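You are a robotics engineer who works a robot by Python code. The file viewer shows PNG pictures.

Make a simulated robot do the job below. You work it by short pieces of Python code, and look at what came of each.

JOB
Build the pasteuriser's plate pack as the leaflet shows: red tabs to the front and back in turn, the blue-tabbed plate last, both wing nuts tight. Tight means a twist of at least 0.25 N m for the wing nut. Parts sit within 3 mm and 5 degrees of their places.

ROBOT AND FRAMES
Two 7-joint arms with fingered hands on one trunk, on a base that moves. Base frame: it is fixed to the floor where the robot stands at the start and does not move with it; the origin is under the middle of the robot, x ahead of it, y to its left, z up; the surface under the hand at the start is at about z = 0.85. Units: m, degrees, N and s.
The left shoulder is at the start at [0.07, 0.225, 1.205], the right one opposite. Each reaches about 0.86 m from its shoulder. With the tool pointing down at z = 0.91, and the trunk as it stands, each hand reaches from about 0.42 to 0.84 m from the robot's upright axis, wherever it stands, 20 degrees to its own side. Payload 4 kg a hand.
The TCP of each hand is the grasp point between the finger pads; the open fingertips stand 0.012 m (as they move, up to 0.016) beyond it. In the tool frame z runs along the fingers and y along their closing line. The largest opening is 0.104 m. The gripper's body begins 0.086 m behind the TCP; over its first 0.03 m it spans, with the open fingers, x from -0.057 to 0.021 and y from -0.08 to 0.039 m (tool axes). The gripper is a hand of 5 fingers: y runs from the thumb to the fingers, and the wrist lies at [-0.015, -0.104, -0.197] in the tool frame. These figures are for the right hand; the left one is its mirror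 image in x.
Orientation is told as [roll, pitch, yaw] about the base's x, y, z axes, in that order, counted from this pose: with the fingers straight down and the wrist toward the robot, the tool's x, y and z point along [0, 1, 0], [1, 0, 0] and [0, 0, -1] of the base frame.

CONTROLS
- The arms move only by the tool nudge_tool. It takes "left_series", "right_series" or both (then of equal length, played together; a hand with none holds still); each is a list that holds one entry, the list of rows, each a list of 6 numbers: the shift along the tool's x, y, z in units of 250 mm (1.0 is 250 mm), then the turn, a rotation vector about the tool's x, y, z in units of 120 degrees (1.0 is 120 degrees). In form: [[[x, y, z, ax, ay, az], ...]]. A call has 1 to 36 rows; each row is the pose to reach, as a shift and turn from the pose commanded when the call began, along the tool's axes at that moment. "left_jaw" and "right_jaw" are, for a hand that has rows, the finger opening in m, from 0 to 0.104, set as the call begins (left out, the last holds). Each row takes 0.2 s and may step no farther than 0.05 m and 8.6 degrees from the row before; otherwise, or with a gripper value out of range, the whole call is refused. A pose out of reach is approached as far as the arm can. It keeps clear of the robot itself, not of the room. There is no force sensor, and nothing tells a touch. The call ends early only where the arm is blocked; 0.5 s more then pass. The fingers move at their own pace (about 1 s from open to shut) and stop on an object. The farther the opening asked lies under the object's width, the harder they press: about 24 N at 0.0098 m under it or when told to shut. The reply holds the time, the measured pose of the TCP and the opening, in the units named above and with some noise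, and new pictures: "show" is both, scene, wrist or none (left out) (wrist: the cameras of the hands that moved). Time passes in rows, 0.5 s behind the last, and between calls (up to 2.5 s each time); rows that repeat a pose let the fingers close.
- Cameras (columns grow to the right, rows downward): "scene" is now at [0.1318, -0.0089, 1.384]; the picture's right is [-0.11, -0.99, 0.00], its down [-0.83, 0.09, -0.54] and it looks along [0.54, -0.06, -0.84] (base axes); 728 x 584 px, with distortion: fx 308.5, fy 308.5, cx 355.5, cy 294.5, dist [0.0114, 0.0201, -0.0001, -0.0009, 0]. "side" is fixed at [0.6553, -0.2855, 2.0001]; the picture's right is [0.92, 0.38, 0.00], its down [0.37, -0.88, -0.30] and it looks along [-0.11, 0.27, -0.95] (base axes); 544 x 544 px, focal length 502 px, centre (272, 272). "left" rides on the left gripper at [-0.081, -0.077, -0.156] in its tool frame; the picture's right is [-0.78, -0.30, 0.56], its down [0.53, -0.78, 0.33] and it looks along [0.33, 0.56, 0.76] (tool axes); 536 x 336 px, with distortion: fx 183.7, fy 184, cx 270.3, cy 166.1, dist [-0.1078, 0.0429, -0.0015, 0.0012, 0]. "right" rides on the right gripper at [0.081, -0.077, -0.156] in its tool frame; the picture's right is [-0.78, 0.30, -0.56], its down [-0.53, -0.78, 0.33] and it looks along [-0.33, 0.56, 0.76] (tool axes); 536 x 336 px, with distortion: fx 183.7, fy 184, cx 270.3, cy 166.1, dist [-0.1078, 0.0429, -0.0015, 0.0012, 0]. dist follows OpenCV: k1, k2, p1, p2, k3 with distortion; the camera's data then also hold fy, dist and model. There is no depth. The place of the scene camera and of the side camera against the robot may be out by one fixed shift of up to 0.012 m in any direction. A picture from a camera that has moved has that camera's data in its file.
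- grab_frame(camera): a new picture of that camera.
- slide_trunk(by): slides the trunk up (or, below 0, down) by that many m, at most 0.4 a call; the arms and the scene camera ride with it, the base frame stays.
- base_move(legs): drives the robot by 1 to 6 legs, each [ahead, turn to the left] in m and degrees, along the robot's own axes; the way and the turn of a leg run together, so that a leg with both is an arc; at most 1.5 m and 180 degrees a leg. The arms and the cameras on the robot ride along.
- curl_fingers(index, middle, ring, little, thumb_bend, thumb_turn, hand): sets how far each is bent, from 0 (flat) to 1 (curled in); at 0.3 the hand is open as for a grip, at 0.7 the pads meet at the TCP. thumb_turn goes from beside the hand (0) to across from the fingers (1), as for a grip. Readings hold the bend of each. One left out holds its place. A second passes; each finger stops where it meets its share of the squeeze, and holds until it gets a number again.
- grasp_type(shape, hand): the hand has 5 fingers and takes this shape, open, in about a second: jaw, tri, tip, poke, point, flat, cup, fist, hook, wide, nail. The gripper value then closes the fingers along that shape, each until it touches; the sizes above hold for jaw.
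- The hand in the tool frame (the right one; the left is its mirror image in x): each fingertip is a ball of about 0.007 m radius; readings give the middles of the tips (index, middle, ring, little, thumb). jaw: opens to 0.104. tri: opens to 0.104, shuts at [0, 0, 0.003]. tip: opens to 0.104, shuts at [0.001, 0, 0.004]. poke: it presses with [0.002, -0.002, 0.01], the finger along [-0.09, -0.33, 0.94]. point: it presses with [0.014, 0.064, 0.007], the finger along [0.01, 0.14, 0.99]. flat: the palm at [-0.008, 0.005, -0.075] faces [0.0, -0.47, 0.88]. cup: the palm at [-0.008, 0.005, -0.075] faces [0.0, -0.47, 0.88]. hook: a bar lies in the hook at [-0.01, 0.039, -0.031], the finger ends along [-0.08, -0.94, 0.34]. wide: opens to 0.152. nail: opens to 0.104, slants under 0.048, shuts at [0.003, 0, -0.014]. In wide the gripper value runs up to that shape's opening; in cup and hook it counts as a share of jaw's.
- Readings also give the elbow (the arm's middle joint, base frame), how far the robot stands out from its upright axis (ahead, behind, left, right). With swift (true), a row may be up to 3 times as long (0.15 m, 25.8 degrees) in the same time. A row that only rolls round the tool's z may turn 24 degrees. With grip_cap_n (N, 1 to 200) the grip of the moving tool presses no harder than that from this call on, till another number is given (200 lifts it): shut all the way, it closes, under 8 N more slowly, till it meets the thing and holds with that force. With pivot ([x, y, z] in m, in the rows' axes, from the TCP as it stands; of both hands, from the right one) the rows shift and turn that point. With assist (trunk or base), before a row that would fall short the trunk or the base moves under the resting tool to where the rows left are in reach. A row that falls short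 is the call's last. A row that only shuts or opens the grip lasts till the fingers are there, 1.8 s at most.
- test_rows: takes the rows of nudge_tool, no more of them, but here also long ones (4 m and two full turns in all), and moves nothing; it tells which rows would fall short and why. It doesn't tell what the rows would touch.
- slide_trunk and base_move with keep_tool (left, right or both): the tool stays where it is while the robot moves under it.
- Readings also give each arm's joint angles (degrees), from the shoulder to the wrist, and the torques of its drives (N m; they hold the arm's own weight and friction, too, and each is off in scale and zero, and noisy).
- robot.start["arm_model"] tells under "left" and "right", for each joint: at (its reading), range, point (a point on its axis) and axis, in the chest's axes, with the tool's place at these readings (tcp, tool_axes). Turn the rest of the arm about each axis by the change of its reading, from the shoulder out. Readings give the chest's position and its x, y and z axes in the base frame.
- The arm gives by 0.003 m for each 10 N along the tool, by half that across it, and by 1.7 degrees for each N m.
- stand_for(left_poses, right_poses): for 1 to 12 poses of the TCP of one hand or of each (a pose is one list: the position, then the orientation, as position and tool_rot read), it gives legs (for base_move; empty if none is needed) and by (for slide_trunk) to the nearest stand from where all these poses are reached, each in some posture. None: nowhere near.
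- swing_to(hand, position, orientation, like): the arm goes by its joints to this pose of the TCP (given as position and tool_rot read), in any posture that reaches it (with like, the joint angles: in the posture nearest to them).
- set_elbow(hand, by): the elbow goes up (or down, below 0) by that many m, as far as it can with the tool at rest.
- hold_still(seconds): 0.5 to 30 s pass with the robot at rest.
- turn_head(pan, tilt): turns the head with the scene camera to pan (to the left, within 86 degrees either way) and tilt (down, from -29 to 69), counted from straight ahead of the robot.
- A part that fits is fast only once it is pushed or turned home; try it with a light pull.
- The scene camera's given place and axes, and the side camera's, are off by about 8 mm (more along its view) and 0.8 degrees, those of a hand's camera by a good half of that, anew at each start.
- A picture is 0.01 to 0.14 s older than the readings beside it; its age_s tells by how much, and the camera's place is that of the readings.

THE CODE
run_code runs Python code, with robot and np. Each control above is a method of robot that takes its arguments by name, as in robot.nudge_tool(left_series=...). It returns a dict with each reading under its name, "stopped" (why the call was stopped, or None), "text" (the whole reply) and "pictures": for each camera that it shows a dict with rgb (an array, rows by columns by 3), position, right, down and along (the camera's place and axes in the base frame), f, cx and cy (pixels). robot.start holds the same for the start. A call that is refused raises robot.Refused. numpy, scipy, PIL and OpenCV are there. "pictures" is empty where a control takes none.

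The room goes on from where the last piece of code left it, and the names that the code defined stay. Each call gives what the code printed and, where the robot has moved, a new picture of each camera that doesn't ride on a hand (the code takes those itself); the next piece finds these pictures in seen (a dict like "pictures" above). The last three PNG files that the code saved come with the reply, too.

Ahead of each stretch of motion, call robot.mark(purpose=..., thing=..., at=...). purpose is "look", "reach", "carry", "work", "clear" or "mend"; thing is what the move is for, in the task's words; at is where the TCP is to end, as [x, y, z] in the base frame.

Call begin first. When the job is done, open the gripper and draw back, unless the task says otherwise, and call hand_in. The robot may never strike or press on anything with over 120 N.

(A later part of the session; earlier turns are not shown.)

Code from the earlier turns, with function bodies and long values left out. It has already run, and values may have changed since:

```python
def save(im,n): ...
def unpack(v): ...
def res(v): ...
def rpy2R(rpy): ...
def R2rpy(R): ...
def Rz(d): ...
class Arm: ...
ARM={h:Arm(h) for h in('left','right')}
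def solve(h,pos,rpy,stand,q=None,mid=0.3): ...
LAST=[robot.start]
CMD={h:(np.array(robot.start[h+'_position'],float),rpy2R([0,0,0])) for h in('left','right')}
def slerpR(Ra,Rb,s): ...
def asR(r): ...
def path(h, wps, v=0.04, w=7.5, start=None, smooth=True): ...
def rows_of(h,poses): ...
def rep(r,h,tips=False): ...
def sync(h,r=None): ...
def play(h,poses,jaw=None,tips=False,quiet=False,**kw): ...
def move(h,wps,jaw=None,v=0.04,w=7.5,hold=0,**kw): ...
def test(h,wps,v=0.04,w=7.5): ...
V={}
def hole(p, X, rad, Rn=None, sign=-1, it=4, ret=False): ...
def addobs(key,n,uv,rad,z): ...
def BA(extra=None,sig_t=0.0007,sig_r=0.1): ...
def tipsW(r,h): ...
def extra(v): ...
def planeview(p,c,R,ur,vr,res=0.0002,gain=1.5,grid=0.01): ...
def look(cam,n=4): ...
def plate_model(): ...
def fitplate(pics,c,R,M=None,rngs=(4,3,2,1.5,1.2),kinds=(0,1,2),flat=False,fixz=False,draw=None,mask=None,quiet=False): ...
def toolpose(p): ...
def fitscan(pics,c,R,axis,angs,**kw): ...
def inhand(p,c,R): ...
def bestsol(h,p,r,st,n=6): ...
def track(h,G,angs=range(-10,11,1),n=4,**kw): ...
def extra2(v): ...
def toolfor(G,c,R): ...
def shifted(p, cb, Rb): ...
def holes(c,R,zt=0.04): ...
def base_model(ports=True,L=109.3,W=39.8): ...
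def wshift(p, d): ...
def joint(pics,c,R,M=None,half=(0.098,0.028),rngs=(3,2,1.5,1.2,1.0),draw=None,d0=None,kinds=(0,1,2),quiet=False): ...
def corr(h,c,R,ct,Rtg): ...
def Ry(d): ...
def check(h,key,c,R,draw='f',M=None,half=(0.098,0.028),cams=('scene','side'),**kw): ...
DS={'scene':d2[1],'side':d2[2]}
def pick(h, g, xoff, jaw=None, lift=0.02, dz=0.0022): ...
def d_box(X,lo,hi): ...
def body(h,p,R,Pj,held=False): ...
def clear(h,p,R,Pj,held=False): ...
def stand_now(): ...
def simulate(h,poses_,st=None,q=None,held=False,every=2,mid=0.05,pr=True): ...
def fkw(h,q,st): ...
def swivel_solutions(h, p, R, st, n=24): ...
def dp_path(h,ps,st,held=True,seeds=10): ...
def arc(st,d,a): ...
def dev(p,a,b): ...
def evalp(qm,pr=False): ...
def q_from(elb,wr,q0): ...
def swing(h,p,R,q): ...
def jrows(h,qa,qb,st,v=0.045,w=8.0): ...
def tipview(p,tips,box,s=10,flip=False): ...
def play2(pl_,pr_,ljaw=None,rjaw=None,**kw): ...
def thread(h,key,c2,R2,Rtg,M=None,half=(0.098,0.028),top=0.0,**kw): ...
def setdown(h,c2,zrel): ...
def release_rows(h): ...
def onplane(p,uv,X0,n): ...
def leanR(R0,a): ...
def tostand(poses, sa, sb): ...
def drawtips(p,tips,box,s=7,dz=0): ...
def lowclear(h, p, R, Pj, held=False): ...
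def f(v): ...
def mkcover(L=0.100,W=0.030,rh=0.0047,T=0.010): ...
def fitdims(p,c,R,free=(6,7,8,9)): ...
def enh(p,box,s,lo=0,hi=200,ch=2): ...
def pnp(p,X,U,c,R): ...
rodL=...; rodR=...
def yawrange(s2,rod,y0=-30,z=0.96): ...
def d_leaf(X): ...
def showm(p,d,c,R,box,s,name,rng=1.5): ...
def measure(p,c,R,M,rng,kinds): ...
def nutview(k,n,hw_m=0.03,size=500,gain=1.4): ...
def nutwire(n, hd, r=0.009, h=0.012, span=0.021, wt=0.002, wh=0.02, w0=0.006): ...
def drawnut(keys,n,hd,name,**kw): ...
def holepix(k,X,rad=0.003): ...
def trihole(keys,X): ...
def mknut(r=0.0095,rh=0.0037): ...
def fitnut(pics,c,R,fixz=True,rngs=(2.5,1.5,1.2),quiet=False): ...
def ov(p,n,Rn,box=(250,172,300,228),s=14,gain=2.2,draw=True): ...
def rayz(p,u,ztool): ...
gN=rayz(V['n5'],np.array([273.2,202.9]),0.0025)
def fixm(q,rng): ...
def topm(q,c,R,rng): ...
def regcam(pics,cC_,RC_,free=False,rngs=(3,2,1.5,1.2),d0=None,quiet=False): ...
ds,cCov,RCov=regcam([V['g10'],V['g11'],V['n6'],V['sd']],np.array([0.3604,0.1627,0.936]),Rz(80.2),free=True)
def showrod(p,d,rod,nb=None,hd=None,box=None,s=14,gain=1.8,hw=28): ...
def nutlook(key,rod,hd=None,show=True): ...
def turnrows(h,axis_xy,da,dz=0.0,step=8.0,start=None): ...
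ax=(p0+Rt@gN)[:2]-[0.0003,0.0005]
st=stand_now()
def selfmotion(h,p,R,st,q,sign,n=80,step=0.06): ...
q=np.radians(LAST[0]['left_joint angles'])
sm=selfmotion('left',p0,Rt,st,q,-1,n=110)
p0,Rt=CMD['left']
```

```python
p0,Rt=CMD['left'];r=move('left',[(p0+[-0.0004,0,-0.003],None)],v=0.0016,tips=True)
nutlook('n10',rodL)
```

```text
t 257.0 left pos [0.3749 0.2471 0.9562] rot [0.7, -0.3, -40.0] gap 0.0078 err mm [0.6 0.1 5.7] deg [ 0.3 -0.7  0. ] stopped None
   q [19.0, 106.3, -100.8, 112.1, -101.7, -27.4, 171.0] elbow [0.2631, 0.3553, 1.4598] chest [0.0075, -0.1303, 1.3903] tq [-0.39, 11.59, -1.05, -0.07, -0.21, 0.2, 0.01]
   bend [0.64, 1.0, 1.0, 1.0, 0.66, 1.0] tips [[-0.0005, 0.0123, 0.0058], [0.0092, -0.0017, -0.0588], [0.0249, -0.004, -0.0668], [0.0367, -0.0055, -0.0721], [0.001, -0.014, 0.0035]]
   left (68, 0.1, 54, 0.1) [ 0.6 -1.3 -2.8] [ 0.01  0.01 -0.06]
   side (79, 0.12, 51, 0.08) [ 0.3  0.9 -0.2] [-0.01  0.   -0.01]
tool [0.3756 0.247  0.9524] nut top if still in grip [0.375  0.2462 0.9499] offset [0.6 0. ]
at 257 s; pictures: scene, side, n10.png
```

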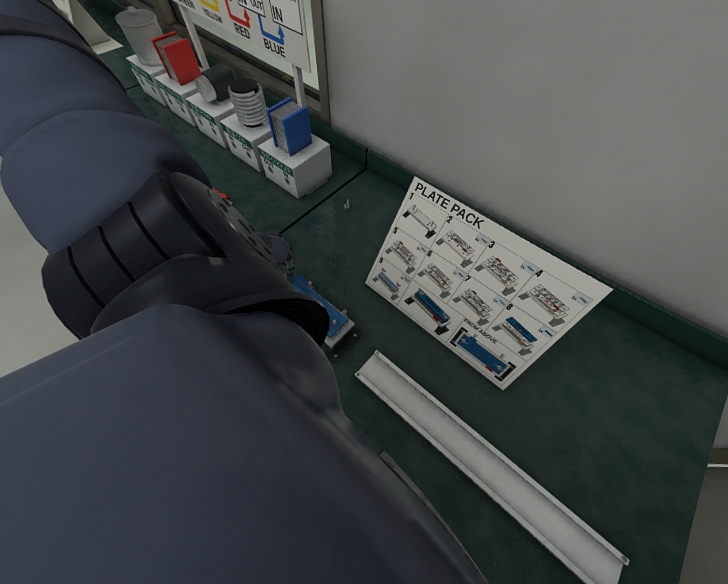

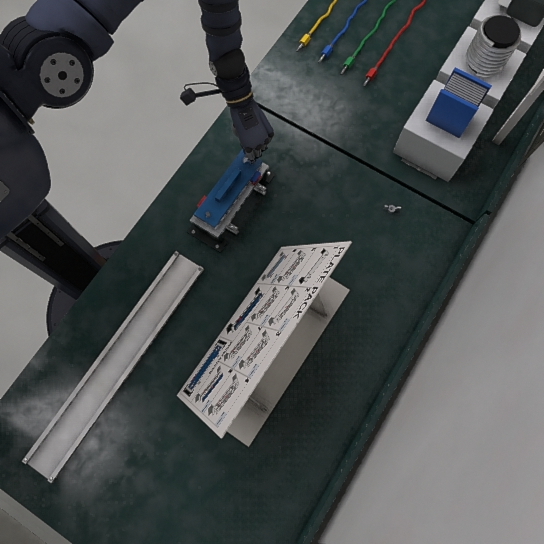

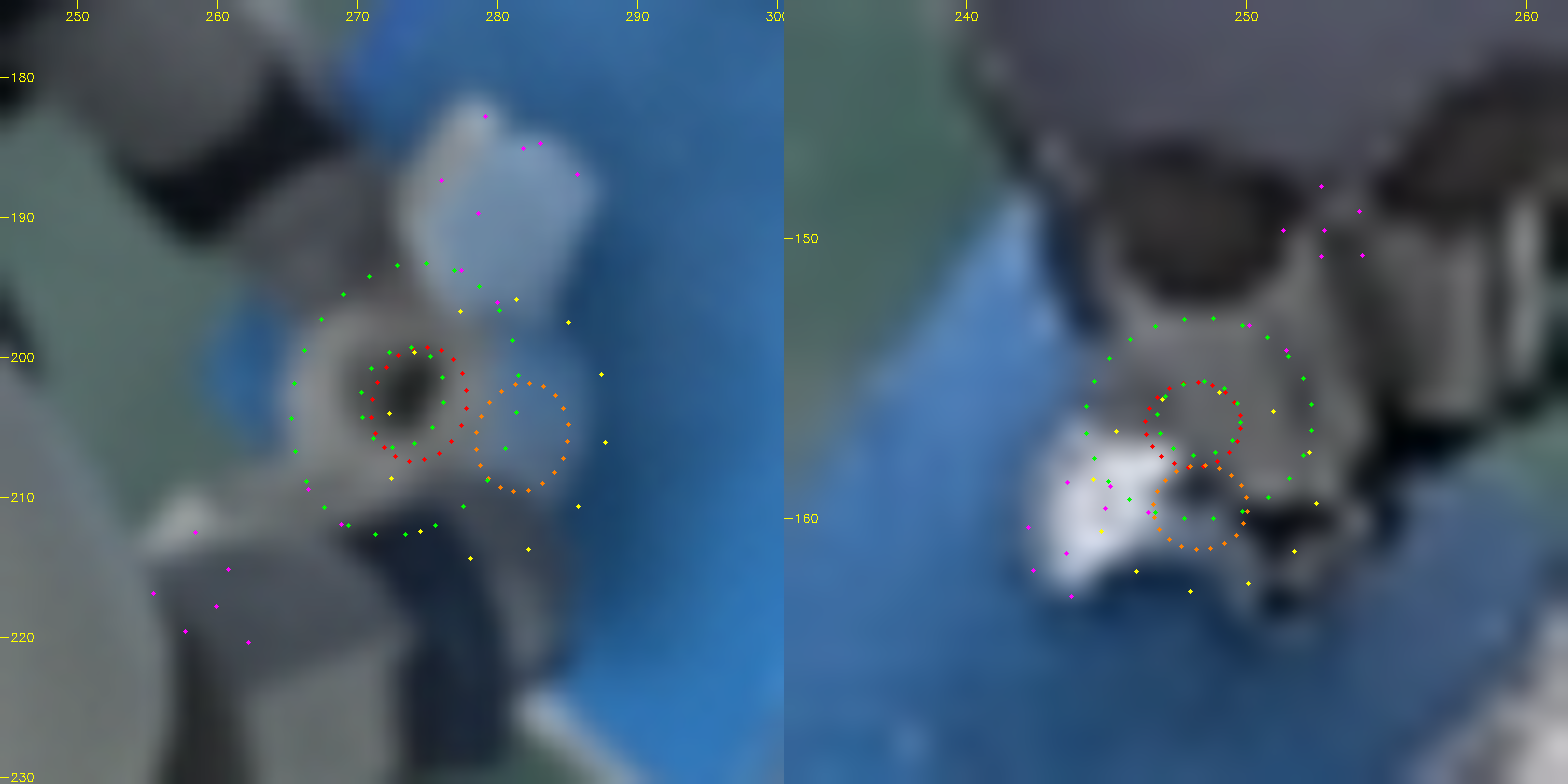

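```python
def postures(p,R,s2,h='left'):
    q,e,Pj,m=solve(h,p,R,s2,np.radians([30,70,-30,120,50,-70,60]),mid=0.05)
    if e>0.001: return []
    return selfmotion(h,p,R,s2,q,-1,n=50,step=0.08)[::-1]+[(q,Pj[3])]+selfmotion(h,p,R,s2,q,1,n=50,step=0.08)
def stroke(rod,y0,y1,s2,q,z=0.953,mid=0.0):
    Q=[];E=[];n=int(abs(y1-y0)/8)
    for y in np.linspace(y0,y1,n+1):
        q,e,Pj,m=solve('left',np.r_[rod[:2],z],rpy2R([0,0,y]),s2,q,mid=mid)
        if e>0.001 or m.min()<2: break
        Q.append(q);E.append(Pj[3]);yl=y
    return (np.degrees(Q),np.array(E),yl) if Q else None
for zc in(1.389,1.33):
    s2=(st[0],st[1],st[2],zc)
    for rod,y0 in((rodL,20),(rodL,-10),(rodR,-40)):
        P_=postures(np.r_[rod[:2],0.953],rpy2R([0,0,y0]),s2)
        for zt in(1.10,1.17,1.25):
            if not P_: continue
            q_,E=min(P_,key=lambda a:abs(a[1][2]-zt))
            o=stroke(rod,y0,y0-260,s2,q_)
            if o: Q,Ee,yl=o;print(zc,rod[1].round(2),y0,'elb',E.round(2),'q0',Q[0].round(),'to',int(yl),'q1',Q[-1].round(),'j6',Q[:,5].min().round(),Q[:,5].max().round(),'maxstep',np.abs(np.diff(Q,axis=0)).max(0).round() if len(Q)>1 else '','elbz',Ee[:,2].min().round(2),Ee[:,2].max().round(2))
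```

```text
at 257 s; pictures: none, as the robot has not moved
```

```python
def postures(p,R,s2,h='left'):
    best=None
    for q0_ in([45,100,-114,134,5,-70,149],[30,70,-60,120,30,-60,90],[20,60,-30,110,50,-50,20]):
        q,e,Pj,m=solve(h,p,R,s2,np.radians(q0_),mid=0.0)
        if e<0.001 and q[5]<0 and (best is None or m.min()>best[0]): best=(m.min(),q,Pj[3])
    if best is None: return []
    q=best[1]
    return selfmotion(h,p,R,s2,q,-1,n=50,step=0.08)[::-1]+[(q,best[2])]+selfmotion(h,p,R,s2,q,1,n=50,step=0.08)
print(st,rodL,rodR)
for zc in(1.389,1.33):
    s2=(st[0],st[1],st[2],zc)
    for rod,y0 in((rodL,20),(rodL,-10),(rodR,-40)):
        P_=postures(np.r_[rod[:2],0.953],rpy2R([0,0,y0]),s2);print(zc,rod[1].round(2),y0,len(P_),[round(a[1][2],2) for a in P_[::10]])
        for zt in(1.10,1.17,1.25):
            if not P_: continue
            q_,E=min(P_,key=lambda a:abs(a[1][2]-zt))
            o=stroke(rod,y0,y0-260,s2,q_)
            if o: Q,Ee,yl=o;print('   elb',E.round(2),'q0',Q[0].round(),'to',int(yl),'q1',Q[-1].round(),'j6',Q[:,5].min().round(),Q[:,5].max().round(),'maxstep',np.abs(np.diff(Q,axis=0)).max(0).round() if len(Q)>1 else '','elbz',Ee[:,2].min().round(2),Ee[:,2].max().round(2))
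```

```text
(0.0075, -0.1288, np.float64(-23.36560680904714), 1.391) [0.3744216  0.24618479 0.907     ] [0.3457784  0.07861521 0.907     ]
1.389 0.25 20 43 [np.float64(1.39), np.float64(1.42), np.float64(1.43), np.float64(1.44), np.float64(1.44)]
1.389 0.25 -10 75 [np.float64(1.3), np.float64(1.35), np.float64(1.38), np.float64(1.41), np.float64(1.44), np.float64(1.45), np.float64(1.45), np.float64(1.45)]
1.389 0.08 -40 44 [np.float64(1.38), np.float64(1.39), np.float64(1.39), np.float64(1.39), np.float64(1.4)]
1.33 0.25 20 48 [np.float64(1.26), np.float64(1.35), np.float64(1.4), np.float64(1.43), np.float64(1.44)]
1.33 0.25 -10 65 [np.float64(1.28), np.float64(1.35), np.float64(1.38), np.float64(1.41), np.float64(1.44), np.float64(1.45), np.float64(1.45)]
1.33 0.08 -40 73 [np.float64(1.29), np.float64(1.29), np.float64(1.33), np.float64(1.36), np.float64(1.38), np.float64(1.4), np.float64(1.41), np.float64(1.41)]
at 257 s; pictures: none, as the robot has not moved
```

```python
s2=(st[0],st[1],st[2],1.389)
for y0 in(20,-10,-40):
    P_=postures(np.r_[rodL[:2],0.953],rpy2R([0,0,y0]),s2)
    print(y0)
    for q_,E in P_[::7]: print('  ',np.degrees(q_).round(),E.round(2))
rs=np.random.RandomState(0);sol=[]
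for i in range(60):
    q,e,Pj,m=solve('left',np.r_[rodL[:2],0.953],rpy2R([0,0,-40]),s2,rs.uniform(ARM['left'].lim[:,0],ARM['left'].lim[:,1])*0.8,mid=0.0)
    if e<0.001: sol.append((Pj[3][2],np.degrees(q).round(),Pj[3].round(2),m.min().round()))
for s_ in sorted(sol,key=lambda a:a[0]): print(s_[1:])
```

```text
20
   [  81.  116. -147.  128.  -14.  -47.  117.] [0.16 0.38 1.39]
   [  60.  107. -134.  128.  -19.  -50.  134.] [0.22 0.37 1.42]
   [  37.  102. -115.  128.  -22.  -53.  143.] [0.25 0.36 1.43]
   [ 13. 101. -95. 128. -23. -55. 149.] [0.28 0.36 1.43]
   [-11. 102. -74. 128. -24. -57. 154.] [0.3  0.34 1.43]
   [-35. 104. -54. 128. -25. -60. 161.] [0.33 0.33 1.44]
   [-58. 111. -37. 128. -26. -64. 172.] [0.38 0.3  1.43]
-10
   [ 107.  147. -142.  121.   49.  -27.    6.] [0.   0.33 1.3 ]
   [  98.  138. -144.  121.   34.  -19.   29.] [0.04 0.35 1.34]
   [  92.  132. -144.  121.   15.  -16.   53.] [0.07 0.37 1.37]
   [  86.  127. -143.  121.   -5.  -15.   77.] [0.09 0.37 1.39]
   [  79.  122. -142.  121.  -25.  -17.  101.] [0.13 0.38 1.4 ]
   [  67.  115. -137.  121.  -41.  -22.  123.] [0.17 0.38 1.42]
   [  48.  109. -125.  121.  -51.  -30.  140.] [0.22 0.37 1.44]
   [  24.  105. -107.  121.  -54.  -36.  149.] [0.26 0.36 1.45]
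   [ -0. 105. -87. 121. -56. -42. 155.] [0.29 0.35 1.45]
   [-24. 106. -68. 121. -56. -47. 160.] [0.32 0.33 1.45]
   [-49. 111. -50. 121. -56. -55. 167.] [0.36 0.3  1.45]
-40
(array([  -5.,   -1.,   82.,  112.,   45., -110.,  -83.]), array([0.14, 0.07, 1.06]), np.float64(5.0))
(array([  -5.,   -1.,   82.,  112.,   45., -110.,  -82.]), array([0.14, 0.08, 1.06]), np.float64(5.0))
(array([  -7.,   -0.,   80.,  112.,   47., -109.,  -81.]), array([0.13, 0.08, 1.06]), np.float64(6.0))
(array([-21.,   3.,  70., 112.,  58., -96., -71.]), array([0.07, 0.13, 1.08]), np.float64(19.0))
(array([-25.,   5.,  67., 112.,  61., -93., -69.]), array([0.06, 0.14, 1.09]), np.float64(22.0))
(array([ -25.,    5.,   67.,  112., -119.,   92.,  111.]), array([0.06, 0.15, 1.09]), np.float64(23.0))
(array([-28.,   6.,  65., 112.,  63., -90., -68.]), array([0.05, 0.16, 1.1 ]), np.float64(25.0))
(array([-38.,  12.,  58., 112.,  71., -78., -63.]), array([0.02, 0.2 , 1.13]), np.float64(28.0))
(array([-40.,  13.,  57., 112.,  71., -77., -62.]), array([0.02, 0.21, 1.14]), np.float64(26.0))
(array([-40.,  13.,  57., 112.,  72., -76., -62.]), array([0.02, 0.21, 1.14]), np.float64(26.0))
(array([-42.,  14.,  56., 112.,  73., -74., -61.]), array([0.01, 0.22, 1.15]), np.float64(24.0))
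(array([-43.,  15.,  55., 112.,  74., -72., -61.]), array([0.01, 0.23, 1.15]), np.float64(23.0))
(array([-48.,  18.,  52., 112.,  77., -67., -59.]), array([0.  , 0.24, 1.17]), np.float64(18.0))
(array([-49.,  19.,  52., 112.,  77., -66., -59.]), array([0.  , 0.25, 1.18]), np.float64(17.0))
(array([ 58.,  17., 127., 112., 142., 115.,  22.]), array([0.44, 0.05, 1.21]), np.float64(0.0))
(array([ 58.,  18., 127., 112., 142., 115.,  22.]), array([0.44, 0.05, 1.21]), np.float64(0.0))
(array([-59.,  27.,  47., 112.,  84., -53., -56.]), array([0.01, 0.29, 1.23]), np.float64(7.0))
(array([ 61.,  20., 129., 112., 138., 112.,  19.]), array([0.45, 0.06, 1.23]), np.float64(3.0))
(array([ 64.,  22., 130., 112., 135., 110.,  16.]), array([0.46, 0.07, 1.24]), np.float64(5.0))
(array([-66.,  33.,  44., 112., -91.,  44., 124.]), array([0.02, 0.32, 1.27]), np.float64(0.0))
(array([-66.,  33.,  44., 112., -91.,  44., 124.]), array([0.02, 0.32, 1.27]), np.float64(0.0))
(array([ 114.,  147., -136.,  112.,  -91.,   44.,  124.]), array([0.02, 0.32, 1.27]), np.float64(0.0))
(array([ 114.,  147., -136.,  112.,   89.,  -44.,  -56.]), array([0.02, 0.32, 1.27]), np.float64(0.0))
(array([ 68.,  26., 133., 112., 130., 106.,  12.]), array([0.47, 0.09, 1.27]), np.float64(9.0))
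(array([ 85.,  40., 139., 112., 115.,  87.,   0.]), array([0.47, 0.16, 1.35]), np.float64(8.0))
(array([  81.,  121., -138.,  112.,  -33.,   10.,   87.]), array([0.13, 0.38, 1.4 ]), np.float64(9.0))
(array([  70.,  116., -134.,  112., -164.,   -9., -138.]), array([0.16, 0.38, 1.42]), np.float64(0.0))
(array([112.,  60., 137., 112., 100.,  62.,  -8.]), array([0.41, 0.26, 1.43]), np.float64(10.0))
(array([-61., 117., -46., 112.,  98.,  57.,  -9.]), array([0.4 , 0.28, 1.44]), np.float64(5.0))
(array([-53., 114., -49., 112., -85., -52., 170.]), array([0.38, 0.29, 1.45]), np.float64(2.0))
(array([-44., 111., -55., 112.,  93.,  47., -10.]), array([0.36, 0.31, 1.46]), np.float64(22.0))
(array([ 15., 106., -97., 112.,  78.,  28.,  -8.]), array([0.27, 0.35, 1.46]), np.float64(32.0))
(array([ 13., 106., -96., 112.,  79.,  28.,  -8.]), array([0.27, 0.35, 1.46]), np.float64(32.0))
(array([ -2., 106., -84., 112., -97., -33., 170.]), array([0.29, 0.34, 1.46]), np.float64(2.0))
(array([ -4., 106., -83., 112., -97., -33., 171.]), array([0.3 , 0.34, 1.46]), np.float64(1.0))
(array([170.,  74., 102., 112.,  85.,  35., -10.]), array([0.3 , 0.34, 1.46]), np.float64(0.0))
(array([170.,  74., 102., 112.,  85.,  35., -10.]), array([0.3 , 0.34, 1.46]), np.float64(0.0))
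(array([170.,  74., 102., 112.,  85.,  35., -10.]), array([0.3 , 0.34, 1.46]), np.float64(0.0))
(array([-16., 107., -74., 112.,  86.,  37., -10.]), array([0.31, 0.34, 1.46]), np.float64(32.0))
at 257 s; pictures: none, as the robot has not moved
```

```python
def bothways(rod,y0,s2,zel):
    P_=[]
    q,e,Pj,m=solve('left',np.r_[rod[:2],0.953],rpy2R([0,0,y0]),s2,np.radians([45,50,-40,115,50,-80,0]),mid=0.02)
    if e>0.001: return None
    P_=selfmotion('left',np.r_[rod[:2],0.953],rpy2R([0,0,y0]),s2,q,-1,n=25,step=0.1)+[(q,Pj[3])]+selfmotion('left',np.r_[rod[:2],0.953],rpy2R([0,0,y0]),s2,q,1,n=25,step=0.1)
    q_,E=min(P_,key=lambda a:abs(a[1][2]-zel))
    a=stroke(rod,y0,y0+160,s2,q_);b=stroke(rod,y0,y0-200,s2,q_)
    if not a or not b: return None
    Q=np.vstack([a[0][::-1],b[0]]);Ee=np.vstack([a[1],b[1]])
    return 'range %d..%d'%(a[2],b[2]),'j6 %d..%d'%(Q[:,5].min(),Q[:,5].max()),'j4max %d'%Q[:,3].max(),'step %d'%np.abs(np.diff(Q,axis=0)).max(),'elbz %.2f..%.2f'%(Ee[:,2].min(),Ee[:,2].max())
for xy,hd in[((0.008,-0.13),15),((0.008,-0.13),28),((-0.05,-0.13),15)]:
    for zc in(1.24,1.32):
        s2=(*xy,hd,zc)
        for rod in(rodL,rodR):
            print(s2,rod[1].round(2),bothways(rod,-50,s2,1.17))
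```

```text
(0.008, -0.13, 15, 1.24) 0.25 ('range 54..-138', 'j6 -110..-47', 'j4max 132', 'step 14', 'elbz 1.11..1.18')
(0.008, -0.13, 15, 1.24) 0.08 ('range -18..-194', 'j6 -111..-50', 'j4max 141', 'step 12', 'elbz 1.14..1.17')
(0.008, -0.13, 15, 1.32) 0.25 ('range 62..-138', 'j6 -111..-50', 'j4max 126', 'step 12', 'elbz 1.05..1.18')
(0.008, -0.13, 15, 1.32) 0.08 ('range 38..-202', 'j6 -112..-51', 'j4max 135', 'step 11', 'elbz 1.04..1.19')
(0.008, -0.13, 28, 1.24) 0.25 ('range 70..-154', 'j6 -112..-47', 'j4max 122', 'step 14', 'elbz 1.13..1.18')
(0.008, -0.13, 28, 1.24) 0.08 ('range 30..-194', 'j6 -112..-50', 'j4max 133', 'step 13', 'elbz 1.09..1.19')
(0.008, -0.13, 28, 1.32) 0.25 ('range 70..-162', 'j6 -112..-50', 'j4max 116', 'step 13', 'elbz 1.08..1.20')
(0.008, -0.13, 28, 1.32) 0.08 ('range 38..-234', 'j6 -110..-50', 'j4max 126', 'step 12', 'elbz 1.06..1.24')
(-0.05, -0.13, 15, 1.24) 0.25 ('range 70..-146', 'j6 -112..-48', 'j4max 122', 'step 14', 'elbz 1.12..1.18')
(-0.05, -0.13, 15, 1.24) 0.08 ('range 30..-186', 'j6 -111..-50', 'j4max 132', 'step 13', 'elbz 1.10..1.18')
(-0.05, -0.13, 15, 1.32) 0.25 ('range 70..-146', 'j6 -111..-49', 'j4max 115', 'step 13', 'elbz 1.08..1.18')
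(-0.05, -0.13, 15, 1.32) 0.08 ('range 38..-210', 'j6 -112..-50', 'j4max 125', 'step 12', 'elbz 1.07..1.21')
at 257 s; pictures: none, as the robot has not moved
```

```python
N2=trihole(['n2a','n10s','c5scene','c4side','g1'] if False else ['n10s','n9s'],np.array([0.7315,0.2975,0.8592])) if False else None
N2=fitnut([V['n10s'],V['n9s']],[0.7315,0.2972,0.8592],Rz(17),rngs=(1.5,1.2,1))
drawnut(['n10s','n2a','c5scene'],N2-[0,0,0.012],17,'n.png',r=0.0095,span=0.02)
st=stand_now();p0,Ra=CMD['left'];R2n=rpy2R([0,0,75]);pN2=np.r_[N2[:2],0.8575]
ps=[(p0+[0,0,0.002],Ra),(p0+[0,0,0.004],Ra),(p0+[0,0,0.015],Ra),(p0+[0,0,0.035],Ra)]
ps2=path('left',[((0.55,0.30,1.0),[0,0,15]),(pN2+[0,0,0.125],R2n)],start=ps[-1],v=0.04,w=7.5)
q,w=simulate('left',ps2,mid=0.0,every=3)
t=robot.test_rows(left_series=[rows_of('left',ps+ps2+tostand([(pN2,R2n)],(st[0],st[1],st[2],st[3]-0.07),st))]);print(t['text'][:300])
```

```text
nut [0.732  0.2972 0.8592] [44, 45] med 0.10
0 [0.396 0.254 0.987] [  0.   0. -33.] err 0.014 marg 0(j7) elb [0.27 0.34 1.49] {'leaf': (189, 'hand1'), 'wall': (468, 'hand1'), 'cooler': (295, 'hand10')}
3 [0.462 0.274 0.993] [  0.   0. -12.] err 0.000 marg 10(j7) elb [0.27 0.35 1.48] {'leaf': (183, 'hand1'), 'wall': (402, 'hand1'), 'cooler': (233, 'hand10')}
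6 [0.528 0.293 0.998] [0. 0. 8.] err 0.000 marg 29(j7) elb [0.3  0.33 1.48] {'leaf': (203, 'hand0'), 'wall': (343, 'hand1'), 'cooler': (176, 'hand1')}
9 [0.596 0.299 0.996] [ 0.  0. 30.] err 0.000 marg 32(j1) elb [0.35 0.31 1.46] {'leaf': (128, 'hand17'), 'wall': (286, 'hand1'), 'cooler': (128, 'hand1')}
12 [0.664 0.298 0.989] [ 0.  0. 53.] err 0.000 marg 1(j1) elb [0.41 0.27 1.43] {'leaf': (93, 'hand17'), 'wall': (208, 'hand17'), 'cooler': (103, 'hand1')}
15 [0.732 0.297 0.982] [ 0.  0. 75.] err 0.146 marg 0(j1) elb [0.46 0.17 1.47] {'leaf': (94, 'hand16'), 'wall': (102, 'hand17'), 'cooler': (86, 'hand1')}
left hand would fall short: row 18, 19, 20, 21 (row 18: joint 1 at its end (1 is at the shoulder); short by 0.007 m and 2.0 degrees; another posture of the arm reaches the last pose; with assist the robot looks for a place from which the rows are in reach)
left fingertips at the last pose, as now be
at 257 s; pictures: scene, side, n.png
```

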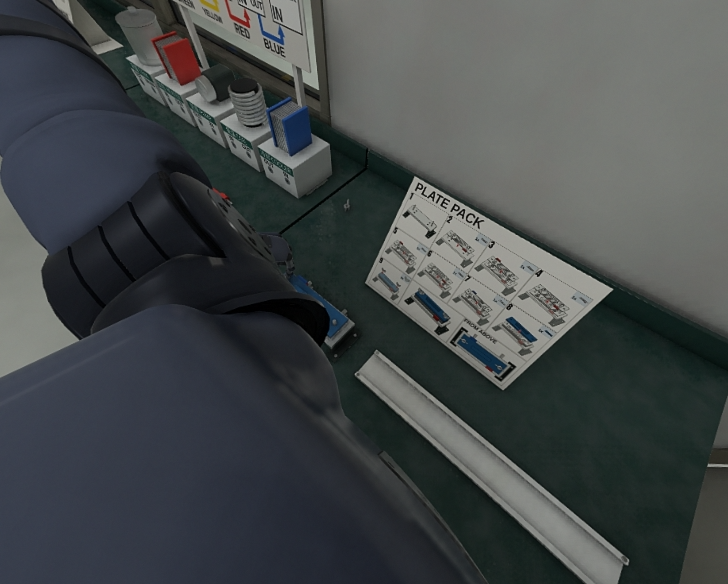

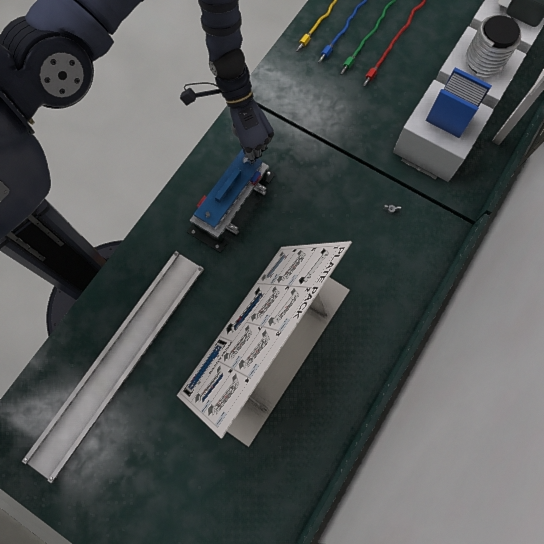

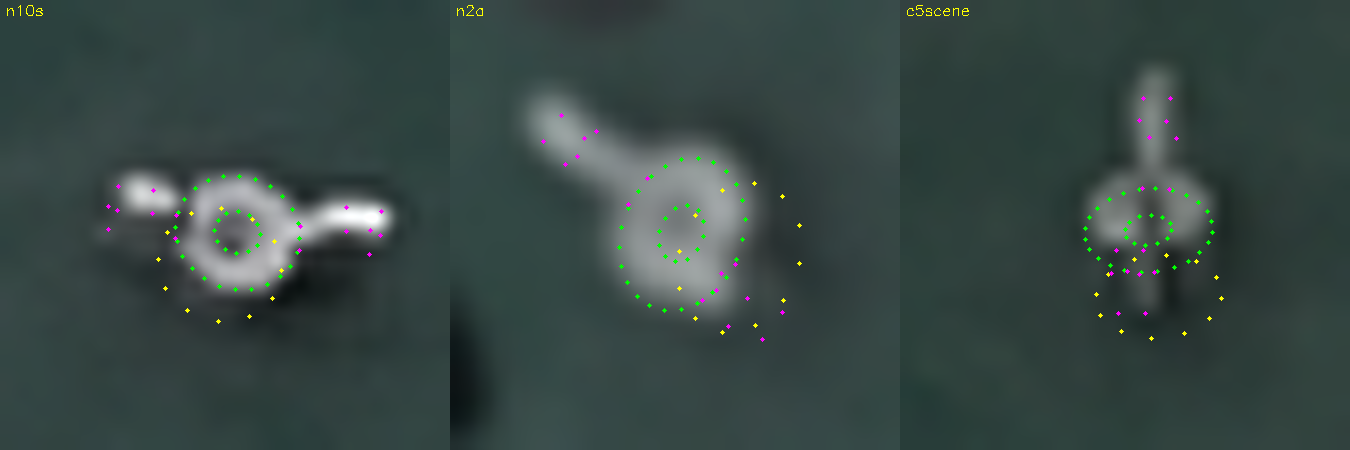

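```python
pA=p0+[0,0,0.075];qA,e,Pj,m=solve('left',pA,Ra,st,np.radians(LAST[0]['left_joint angles']),mid=0);print(np.degrees(qA).round(),e)
t=robot.test_rows(left_series=[rows_of('left',ps+[(pA,Ra)])]);print(t['text'][:200])
def jsim(qa,qb,s2,n=10):
    Rc=Rz(s2[2]);c=np.array([s2[0],s2[1],s2[3]])
    for f_ in np.linspace(0,1,n+1):
        t_,R_,P_,A_=ARM['left'].fk(qa+(qb-qa)*f_);p=Rc@t_+c;R=Rc@R_;Pj=P_@Rc.T+c;print('  ',p.round(3),R2rpy(R).round(),Pj[3].round(2),clear('left',p,R,Pj))
for pB,psi in(((0.62,0.29,1.02),30),((0.70,0.29,1.0),75)):
    qB,e,Pj,m=solve('left',pB,rpy2R([0,0,psi]),st,np.radians([45,55,-45,60,40,-70,60]),mid=0.02);print(pB,np.degrees(qB).round(),e,Pj[3].round(2))
    jsim(qA,qB,st)
```

```text
[-21. 121. -75. 120. -96. -44. 172.] 0.019337097993858247
left hand would fall short: row 5 (row 5: joint 7 at its end (1 is at the shoulder); short by 0.018 m and 0.0 degrees; another posture of the arm reaches the last pose; with assist the robot looks for
(0.62, 0.29, 1.02) [  8.  96. -47.  98.  40. -41.  95.] 4.599026619500843e-06 [0.3  0.35 1.41]
   [0.375 0.25  1.025] [  3.   0. -43.] [0.33 0.29 1.53] {'leaf': (217, 'hand1'), 'wall': (492, 'hand8'), 'cooler': (328, 'hand10')}
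   [0.429 0.264 1.022] [  9.  -4. -37.] [0.32 0.3  1.52] {'leaf': (192, 'hand1'), 'wall': (443, 'hand1'), 'cooler': (286, 'hand10')}
   [0.476 0.281 1.023] [ 15.  -8. -30.] [0.32 0.31 1.51] {'leaf': (185, 'hand1'), 'wall': (400, 'hand1'), 'cooler': (250, 'hand10')}
   [0.514 0.299 1.027] [ 18. -11. -22.] [0.31 0.32 1.5 ] {'leaf': (192, 'hand1'), 'wall': (364, 'hand1'), 'cooler': (213, 'hand0')}
   [0.544 0.316 1.03 ] [ 20. -14. -14.] [0.31 0.33 1.49] {'leaf': (208, 'hand1'), 'wall': (337, 'hand1'), 'cooler': (180, 'hand0')}
   [0.567 0.331 1.032] [ 20. -15.  -5.] [0.3  0.33 1.48] {'leaf': (206, 'hand17'), 'wall': (317, 'hand1'), 'cooler': (155, 'hand0')}
   [0.583 0.339 1.032] [ 18. -15.   3.] [0.3  0.34 1.46] {'leaf': (182, 'hand17'), 'wall': (302, 'hand1'), 'cooler': (137, 'hand0')}
   [0.594 0.341 1.029] [ 15. -14.  12.] [0.3  0.34 1.45] {'leaf': (162, 'hand17'), 'wall': (291, 'hand1'), 'cooler': (125, 'hand0')}
   [0.603 0.333 1.024] [ 11. -11.  19.] [0.3  0.34 1.44] {'leaf': (145, 'hand17'), 'wall': (282, 'hand1'), 'cooler': (121, 'hand0')}
   [0.611 0.316 1.021] [ 6. -6. 26.] [0.3  0.35 1.43] {'leaf': (130, 'hand17'), 'wall': (272, 'hand1'), 'cooler': (126, 'hand0')}
   [0.62 0.29 1.02] [ 0.  0. 30.] [0.3  0.35 1.41] {'leaf': (118, 'hand17'), 'wall': (260, 'hand1'), 'cooler': (142, 'hand1')}
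(0.7, 0.29, 1.0) [ 34.  64. -42.  68.  34. -83. 101.] 4.406238942833717e-06 [0.37 0.28 1.27]
   [0.375 0.25  1.025] [  3.   0. -43.] [0.33 0.29 1.53] {'leaf': (217, 'hand1'), 'wall': (492, 'hand8'), 'cooler': (328, 'hand10')}
   [0.461 0.256 1.025] [ 11. -12. -36.] [0.32 0.32 1.51] {'leaf': (176, 'hand1'), 'wall': (414, 'hand1'), 'cooler': (273, 'hand10')}
   [0.54  0.272 1.039] [ 17. -23. -28.] [0.31 0.33 1.48] {'leaf': (170, 'hand1'), 'wall': (345, 'hand1'), 'cooler': (230, 'hand0')}
   [0.605 0.298 1.059] [ 21. -34. -19.] [0.3  0.34 1.45] {'leaf': (193, 'hand1'), 'wall': (291, 'hand1'), 'cooler': (182, 'hand2')}
   [0.653 0.329 1.079] [ 21. -42.  -5.] [0.3  0.35 1.42] {'leaf': (165, 'hand17'), 'wall': (253, 'hand0'), 'cooler': (141, 'hand10')}
   [0.683 0.362 1.091] [ 16. -47.  12.] [0.3  0.35 1.39] {'leaf': (137, 'hand17'), 'wall': (232, 'hand0'), 'cooler': (99, 'hand0')}
   [0.698 0.387 1.09 ] [  7. -47.  32.] [0.31 0.34 1.36] {'leaf': (125, 'hand17'), 'wall': (225, 'hand0'), 'cooler': (65, 'hand0')}
   [0.703 0.399 1.075] [  0. -41.  50.] [0.32 0.33 1.33] {'leaf': (125, 'hand17'), 'wall': (227, 'hand1'), 'cooler': (43, 'hand0')}
   [0.701 0.388 1.05 ] [ -3. -31.  63.] [0.33 0.32 1.31] {'leaf': (129, 'hand16'), 'wall': (194, 'hand17'), 'cooler': (45, 'hand1')}
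   [0.7   0.352 1.021] [ -2. -17.  71.] [0.35 0.3  1.28] {'leaf': (108, 'hand16'), 'wall': (162, 'hand17'), 'cooler': (68, 'hand1')}
   [0.7  0.29 1.  ] [-0.  0. 75.] [0.37 0.28 1.27] {'leaf': (96, 'hand16'), 'wall': (133, 'hand17'), 'cooler': (105, 'hand1')}
at 257 s; pictures: scene, side
```

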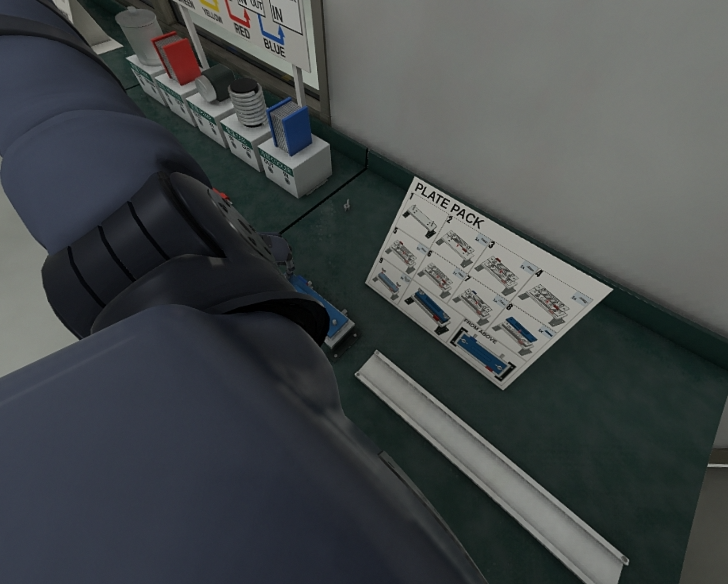

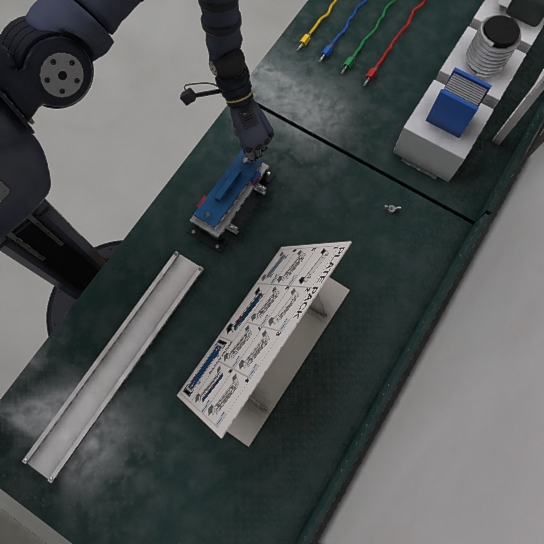

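```python
ps=[(p0+[0,0,0.002],Ra),(p0+[0,0,0.004],Ra),(p0+[0,0,0.015],Rz(5)@Ra),(p0+[0,0,0.035],Rz(12)@Ra),(p0+[0.005,0.003,0.055],Rz(19)@Ra),(p0+[0.015,0.008,0.07],Rz(26)@Ra)]
t=robot.test_rows(left_series=[rows_of('left',ps)]);print(t['text'][:100])
qA,w=simulate('left',ps,mid=0,pr=False);print(np.degrees(qA).round())
pB=np.array([0.645,0.27,1.02]);RBn=rpy2R([0,0,45])
qB,e,Pj,m=solve('left',pB,RBn,st,np.radians([45,55,-45,80,40,-70,80]),mid=0.0)
sm=selfmotion('left',pB,RBn,st,qB,-1,n=15)+[(qB,Pj[3])]+selfmotion('left',pB,RBn,st,qB,1,n=15);qB,E=min(sm,key=lambda a:abs(a[1][2]-1.30));print(np.degrees(qB).round(),E)
jsim(qA,qB,st,8)
q,w=simulate('left',path('left',[(pN2+[0,0,0.125],R2n)],start=(pB,RBn)),st,qB,mid=0);print(np.degrees(q).round())
q,w=simulate('left',path('left',[(pN2,R2n)],start=(pN2+[0,0,0.055],R2n)),(st[0],st[1],st[2],1.32),q,mid=0);print(np.degrees(q).round())
```

```text
every row is in reach
left fingertips at the last pose, as now bent (base frame): [[0.4, 0.252, 1.01
[ 15. 118. -95. 126. -65. -29. 160.]
[ -9.  76.  -8.  95.  35. -69.  87.] [0.29310017 0.33890249 1.30420676]
   [0.389 0.255 1.021] [ -0.  -0. -14.] [0.25 0.34 1.52] {'leaf': (214, 'hand1'), 'wall': (471, 'hand1'), 'cooler': (309, 'hand10')}
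   [0.468 0.246 1.022] [  3.  -9. -13.] [0.27 0.34 1.5 ] {'leaf': (171, 'hand1'), 'wall': (397, 'hand1'), 'cooler': (264, 'hand10')}
   [0.538 0.238 1.03 ] [  6. -16.  -9.] [0.28 0.35 1.47] {'leaf': (146, 'hand1'), 'wall': (331, 'hand1'), 'cooler': (237, 'hand10')}
   [0.596 0.236 1.041] [  7. -22.  -2.] [0.29 0.35 1.44] {'leaf': (141, 'hand1'), 'wall': (279, 'hand1'), 'cooler': (222, 'hand10')}
   [0.637 0.24  1.049] [  6. -25.   7.] [0.3  0.35 1.41] {'leaf': (128, 'hand17'), 'wall': (241, 'hand1'), 'cooler': (203, 'hand10')}
   [0.662 0.25  1.052] [  5. -25.  17.] [0.31 0.35 1.39] {'leaf': (93, 'hand17'), 'wall': (220, 'hand1'), 'cooler': (186, 'hand10')}
   [0.67  0.262 1.047] [  3. -20.  28.] [0.31 0.34 1.36] {'leaf': (70, 'hand17'), 'wall': (215, 'hand1'), 'cooler': (172, 'hand10')}
   [0.663 0.27  1.035] [  1. -12.  38.] [0.3  0.34 1.33] {'leaf': (67, 'hand17'), 'wall': (223, 'hand1'), 'cooler': (161, 'hand0')}
   [0.645 0.27  1.02 ] [-0. -0. 45.] [0.29 0.34 1.3 ] {'leaf': (81, 'hand17'), 'wall': (236, 'hand17'), 'cooler': (148, 'hand1')}
0 [0.667 0.277 1.011] [ 0.  0. 53.] err 0.000 marg 39(j6) elb [0.31 0.32 1.27] {'leaf': (82, 'hand17'), 'wall': (201, 'hand17'), 'cooler': (131, 'hand1')}
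2 [0.71  0.29  0.992] [ 0.  0. 68.] err 0.000 marg 33(j6) elb [0.35 0.26 1.23] {'leaf': (97, 'hand16'), 'wall': (134, 'hand17'), 'cooler': (100, 'hand1')}
3 [0.732 0.297 0.982] [ 0.  0. 75.] err 0.000 marg 33(j6) elb [0.38 0.23 1.22] {'leaf': (94, 'hand16'), 'wall': (102, 'hand17'), 'cooler': (86, 'hand1')}
[ 34.  51. -22.  53.  17. -81.  88.]
0 [0.732 0.297 0.885] [ 0.  0. 75.] err 0.000 marg 38(j6) elb [0.39 0.21 1.14] {'leaf': (78, 'fore0.1'), 'wall': (102, 'hand17'), 'cooler': (76, 'hand1')}
1 [0.732 0.297 0.858] [ 0.  0. 75.] err 0.000 marg 40(j4) elb [0.39 0.2  1.14] {'leaf': (73, 'fore0.2'), 'wall': (102, 'hand17'), 'cooler': (76, 'hand1')}
[ 35.  46. -24.  42.  14. -72.  89.]
at 257 s; pictures: scene, side
```

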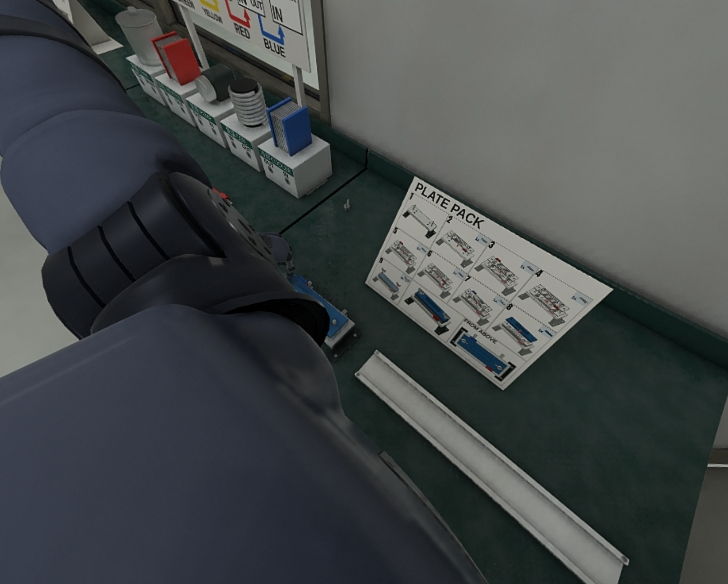

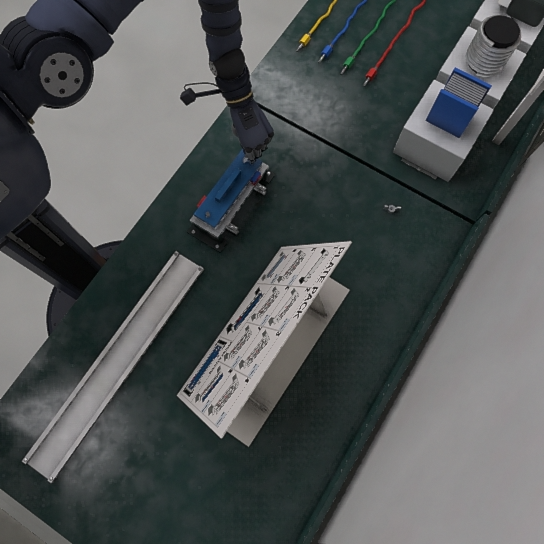

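```python
robot.mark(purpose='clear',thing='first wing nut',at=[0.389,0.255,1.021])
ps=[(p0+[0,0,0.0015],Ra)]+ps
r=play('left',ps,jaw=0.034)
V['n11']=look('left',8);V['n11s']=look('side',8)
ds,_,_=regcam([V['n11'],V['n11s']],cCov,RCov,d0=[np.zeros(6),DS['side']]);DS['n11']=ds[0]
nbL=np.r_[rodL[:2],0.939]
save(np.hstack([showrod(V['n11'],ds[0],rodL,nbL,-102),showrod(V['n11s'],ds[1],rodL,nbL,-102,s=28,hw=14)]),'n11.png')
robot.mark(purpose='reach',thing='second wing nut',at=[float(x) for x in pN2])
pB=np.array([0.63,0.285,1.02]);qB,e,Pj,m=solve('left',pB,RBn,st,qB,mid=0.0)
r=swing('left',pB,RBn,qB)
ps=path('left',[(pN2+[0,0,0.125],R2n)])
t=robot.test_rows(left_series=[rows_of('left',ps)]);print(t['text'][:100])
```

```text
t 258.9 left pos [0.3881 0.255  1.0232] rot [0.2, -0.2, -14.0] gap 0.0335 err mm [-1.2 -0.   2.7] deg [ 0.1 -0.2  0. ] stopped None
   q [21.3, 118.9, -98.8, 126.4, -63.8, -26.3, 156.5] elbow [0.2282, 0.3444, 1.5221] chest [0.0076, -0.1299, 1.3902] tq [1.3, 11.22, 1.42, -0.7, -0.21, -0.45, 0.03]
   left (54, 0.29, 73, 0.1) [ 1.9 -0.4 -2.5] [-0.02 -0.01 -0.01]
   side (80, 0.18, 61, 0.09) [ 0.2  0.9 -0.4] [-0.01  0.   -0.01]
t 262.3 left pos [0.6309 0.2847 1.0207] rot [0.0, 0.0, 44.8] gap 0.0335 err mm [ 0.9 -0.3  0.7] deg [ 0.   0.  -0.2] stopped None
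   q [-24.4, 80.6, 2.0, 96.6, 37.9, -64.1, 91.5] elbow [0.2873, 0.3491, 1.3353] chest [0.0076, -0.1299, 1.3897] tq [7.29, 13.26, 5.81, -0.38, -0.6, 0.1, -0.04]
every row is in reach
left fingertips at the last pose, as now bent (base frame): [[0.738, 0.32, 0.9
at 262 s; pictures: scene, side, n11.png
```

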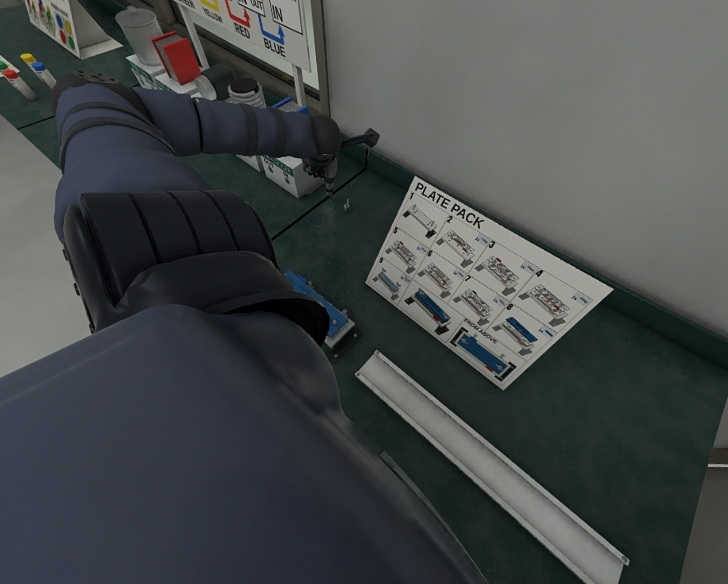

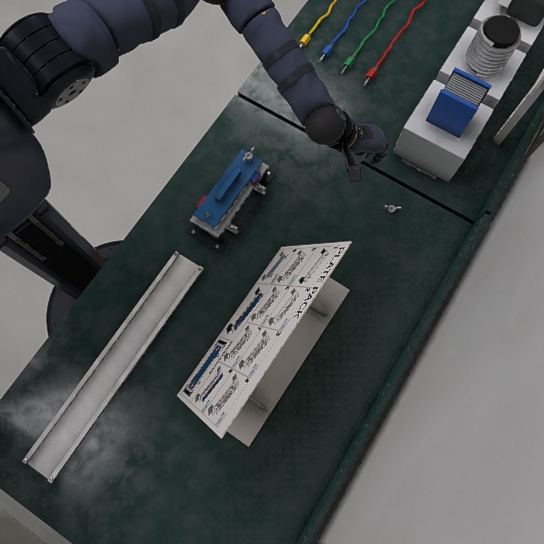

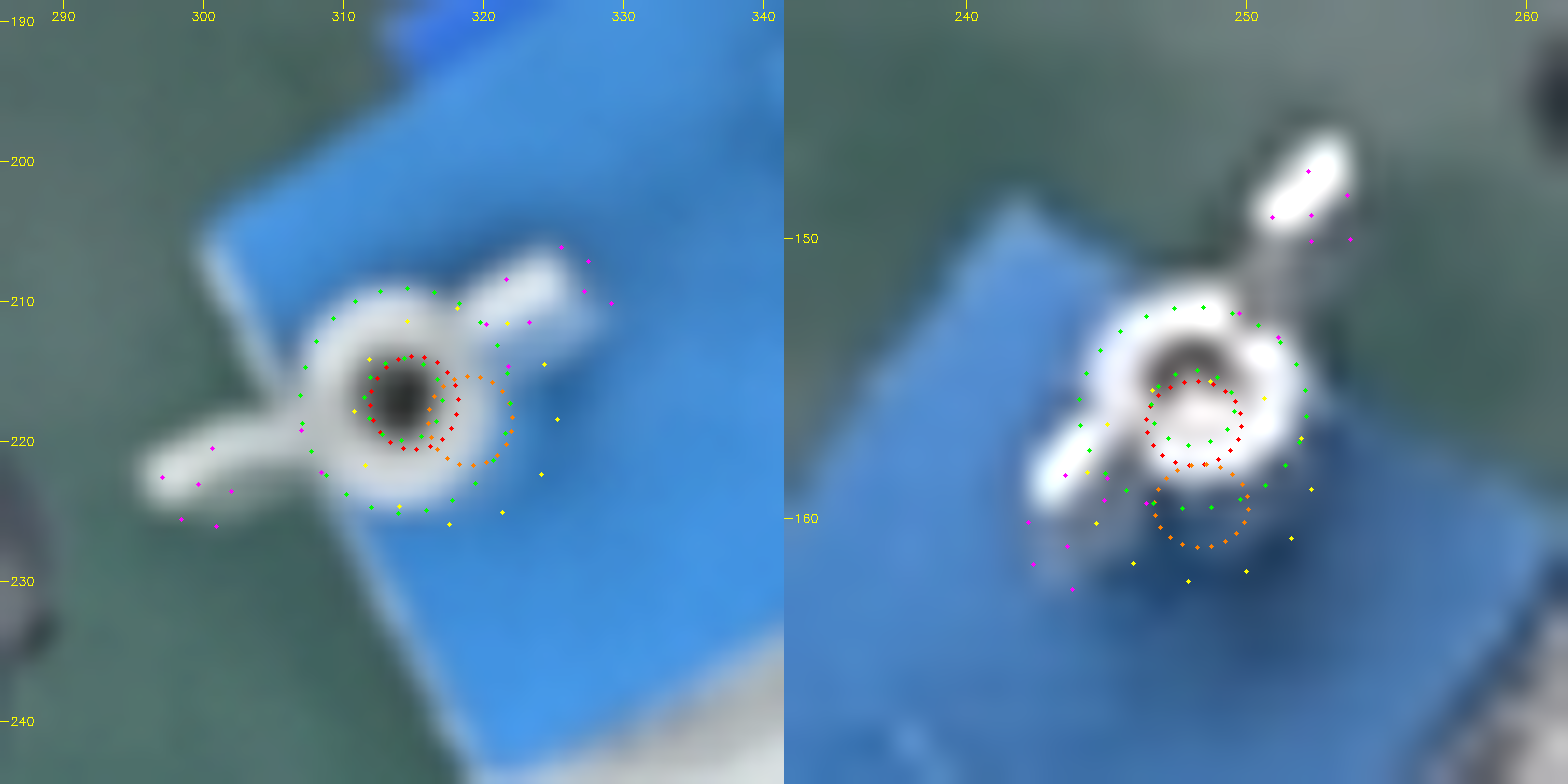

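```python
r=play('left',ps)
r=robot.slide_trunk(by=-0.07);LAST[0]=r
for h in CMD: CMD[h]=(CMD[h][0]-[0,0,0.07],CMD[h][1])
rep(r,'left')
r=move('left',[(pN2+[0,0,0.035],None)],v=0.02,tips=True)
V['m1']=look('left',6);c=fitnut([V['m1']],N2,Rz(17));g=inhand(V['m1'],c,Rz(17));print(g[0]*1000)
drawnut(['m1'],c-[0,0,0.012],17,'n.png',r=0.0095,span=0.02)
```

```text
t 263.9 left pos [0.7329 0.2974 0.9842] rot [0.1, 0.2, 75.2] gap 0.0335 err mm [0.9 0.2 1.7] deg [-0.2  0.1  0.2] stopped None
   q [33.9, 50.6, -21.9, 53.3, 16.7, -81.5, 87.1] elbow [0.3857, 0.2268, 1.2186] chest [0.0078, -0.1287, 1.3876] tq [11.88, 11.39, 3.22, 3.36, -0.75, 0.23, 0.01]
t 265.3 left pos [0.7325 0.2988 0.9129] rot [0.1, 0.1, 75.2] gap 0.0335 err mm [0.5 1.6 0.4] deg [-0.1  0.1  0.2] stopped None
   q [33.8, 50.6, -21.9, 53.2, 16.7, -81.2, 87.2] elbow [0.3857, 0.2232, 1.1512] chest [0.0095, -0.1301, 1.32] tq [11.8, 10.71, 2.8, 2.46, -0.69, 0.3, -0.05]
t 265.9 left pos [0.7326 0.297  0.8913] rot [0.1, 0.1, 75.1] gap 0.0335 err mm [ 0.6 -0.2 -1.2] deg [-0.1  0.1  0.1] stopped None
   q [33.9, 48.8, -22.4, 49.7, 15.7, -78.1, 87.7] elbow [0.3868, 0.2166, 1.1449] chest [0.01, -0.1302, 1.32] tq [12.91, 10.52, 2.61, 2.63, -0.75, 0.2, 0.03]
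   bend [0.56, 0.93, 0.95, 0.96, 0.57, 1.0] tips [[0.0006, 0.0238, 0.0032], [0.008, -0.0044, -0.0472], [0.0252, -0.007, -0.0561], [0.0376, -0.0076, -0.0628], [-0.0005, -0.0252, 0.0036]]
nut [0.7319 0.2968 0.8592] [46] med 0.18
[ 1.2916156  -1.51139167 32.15132916]
at 266 s; pictures: scene, side, n.png
```

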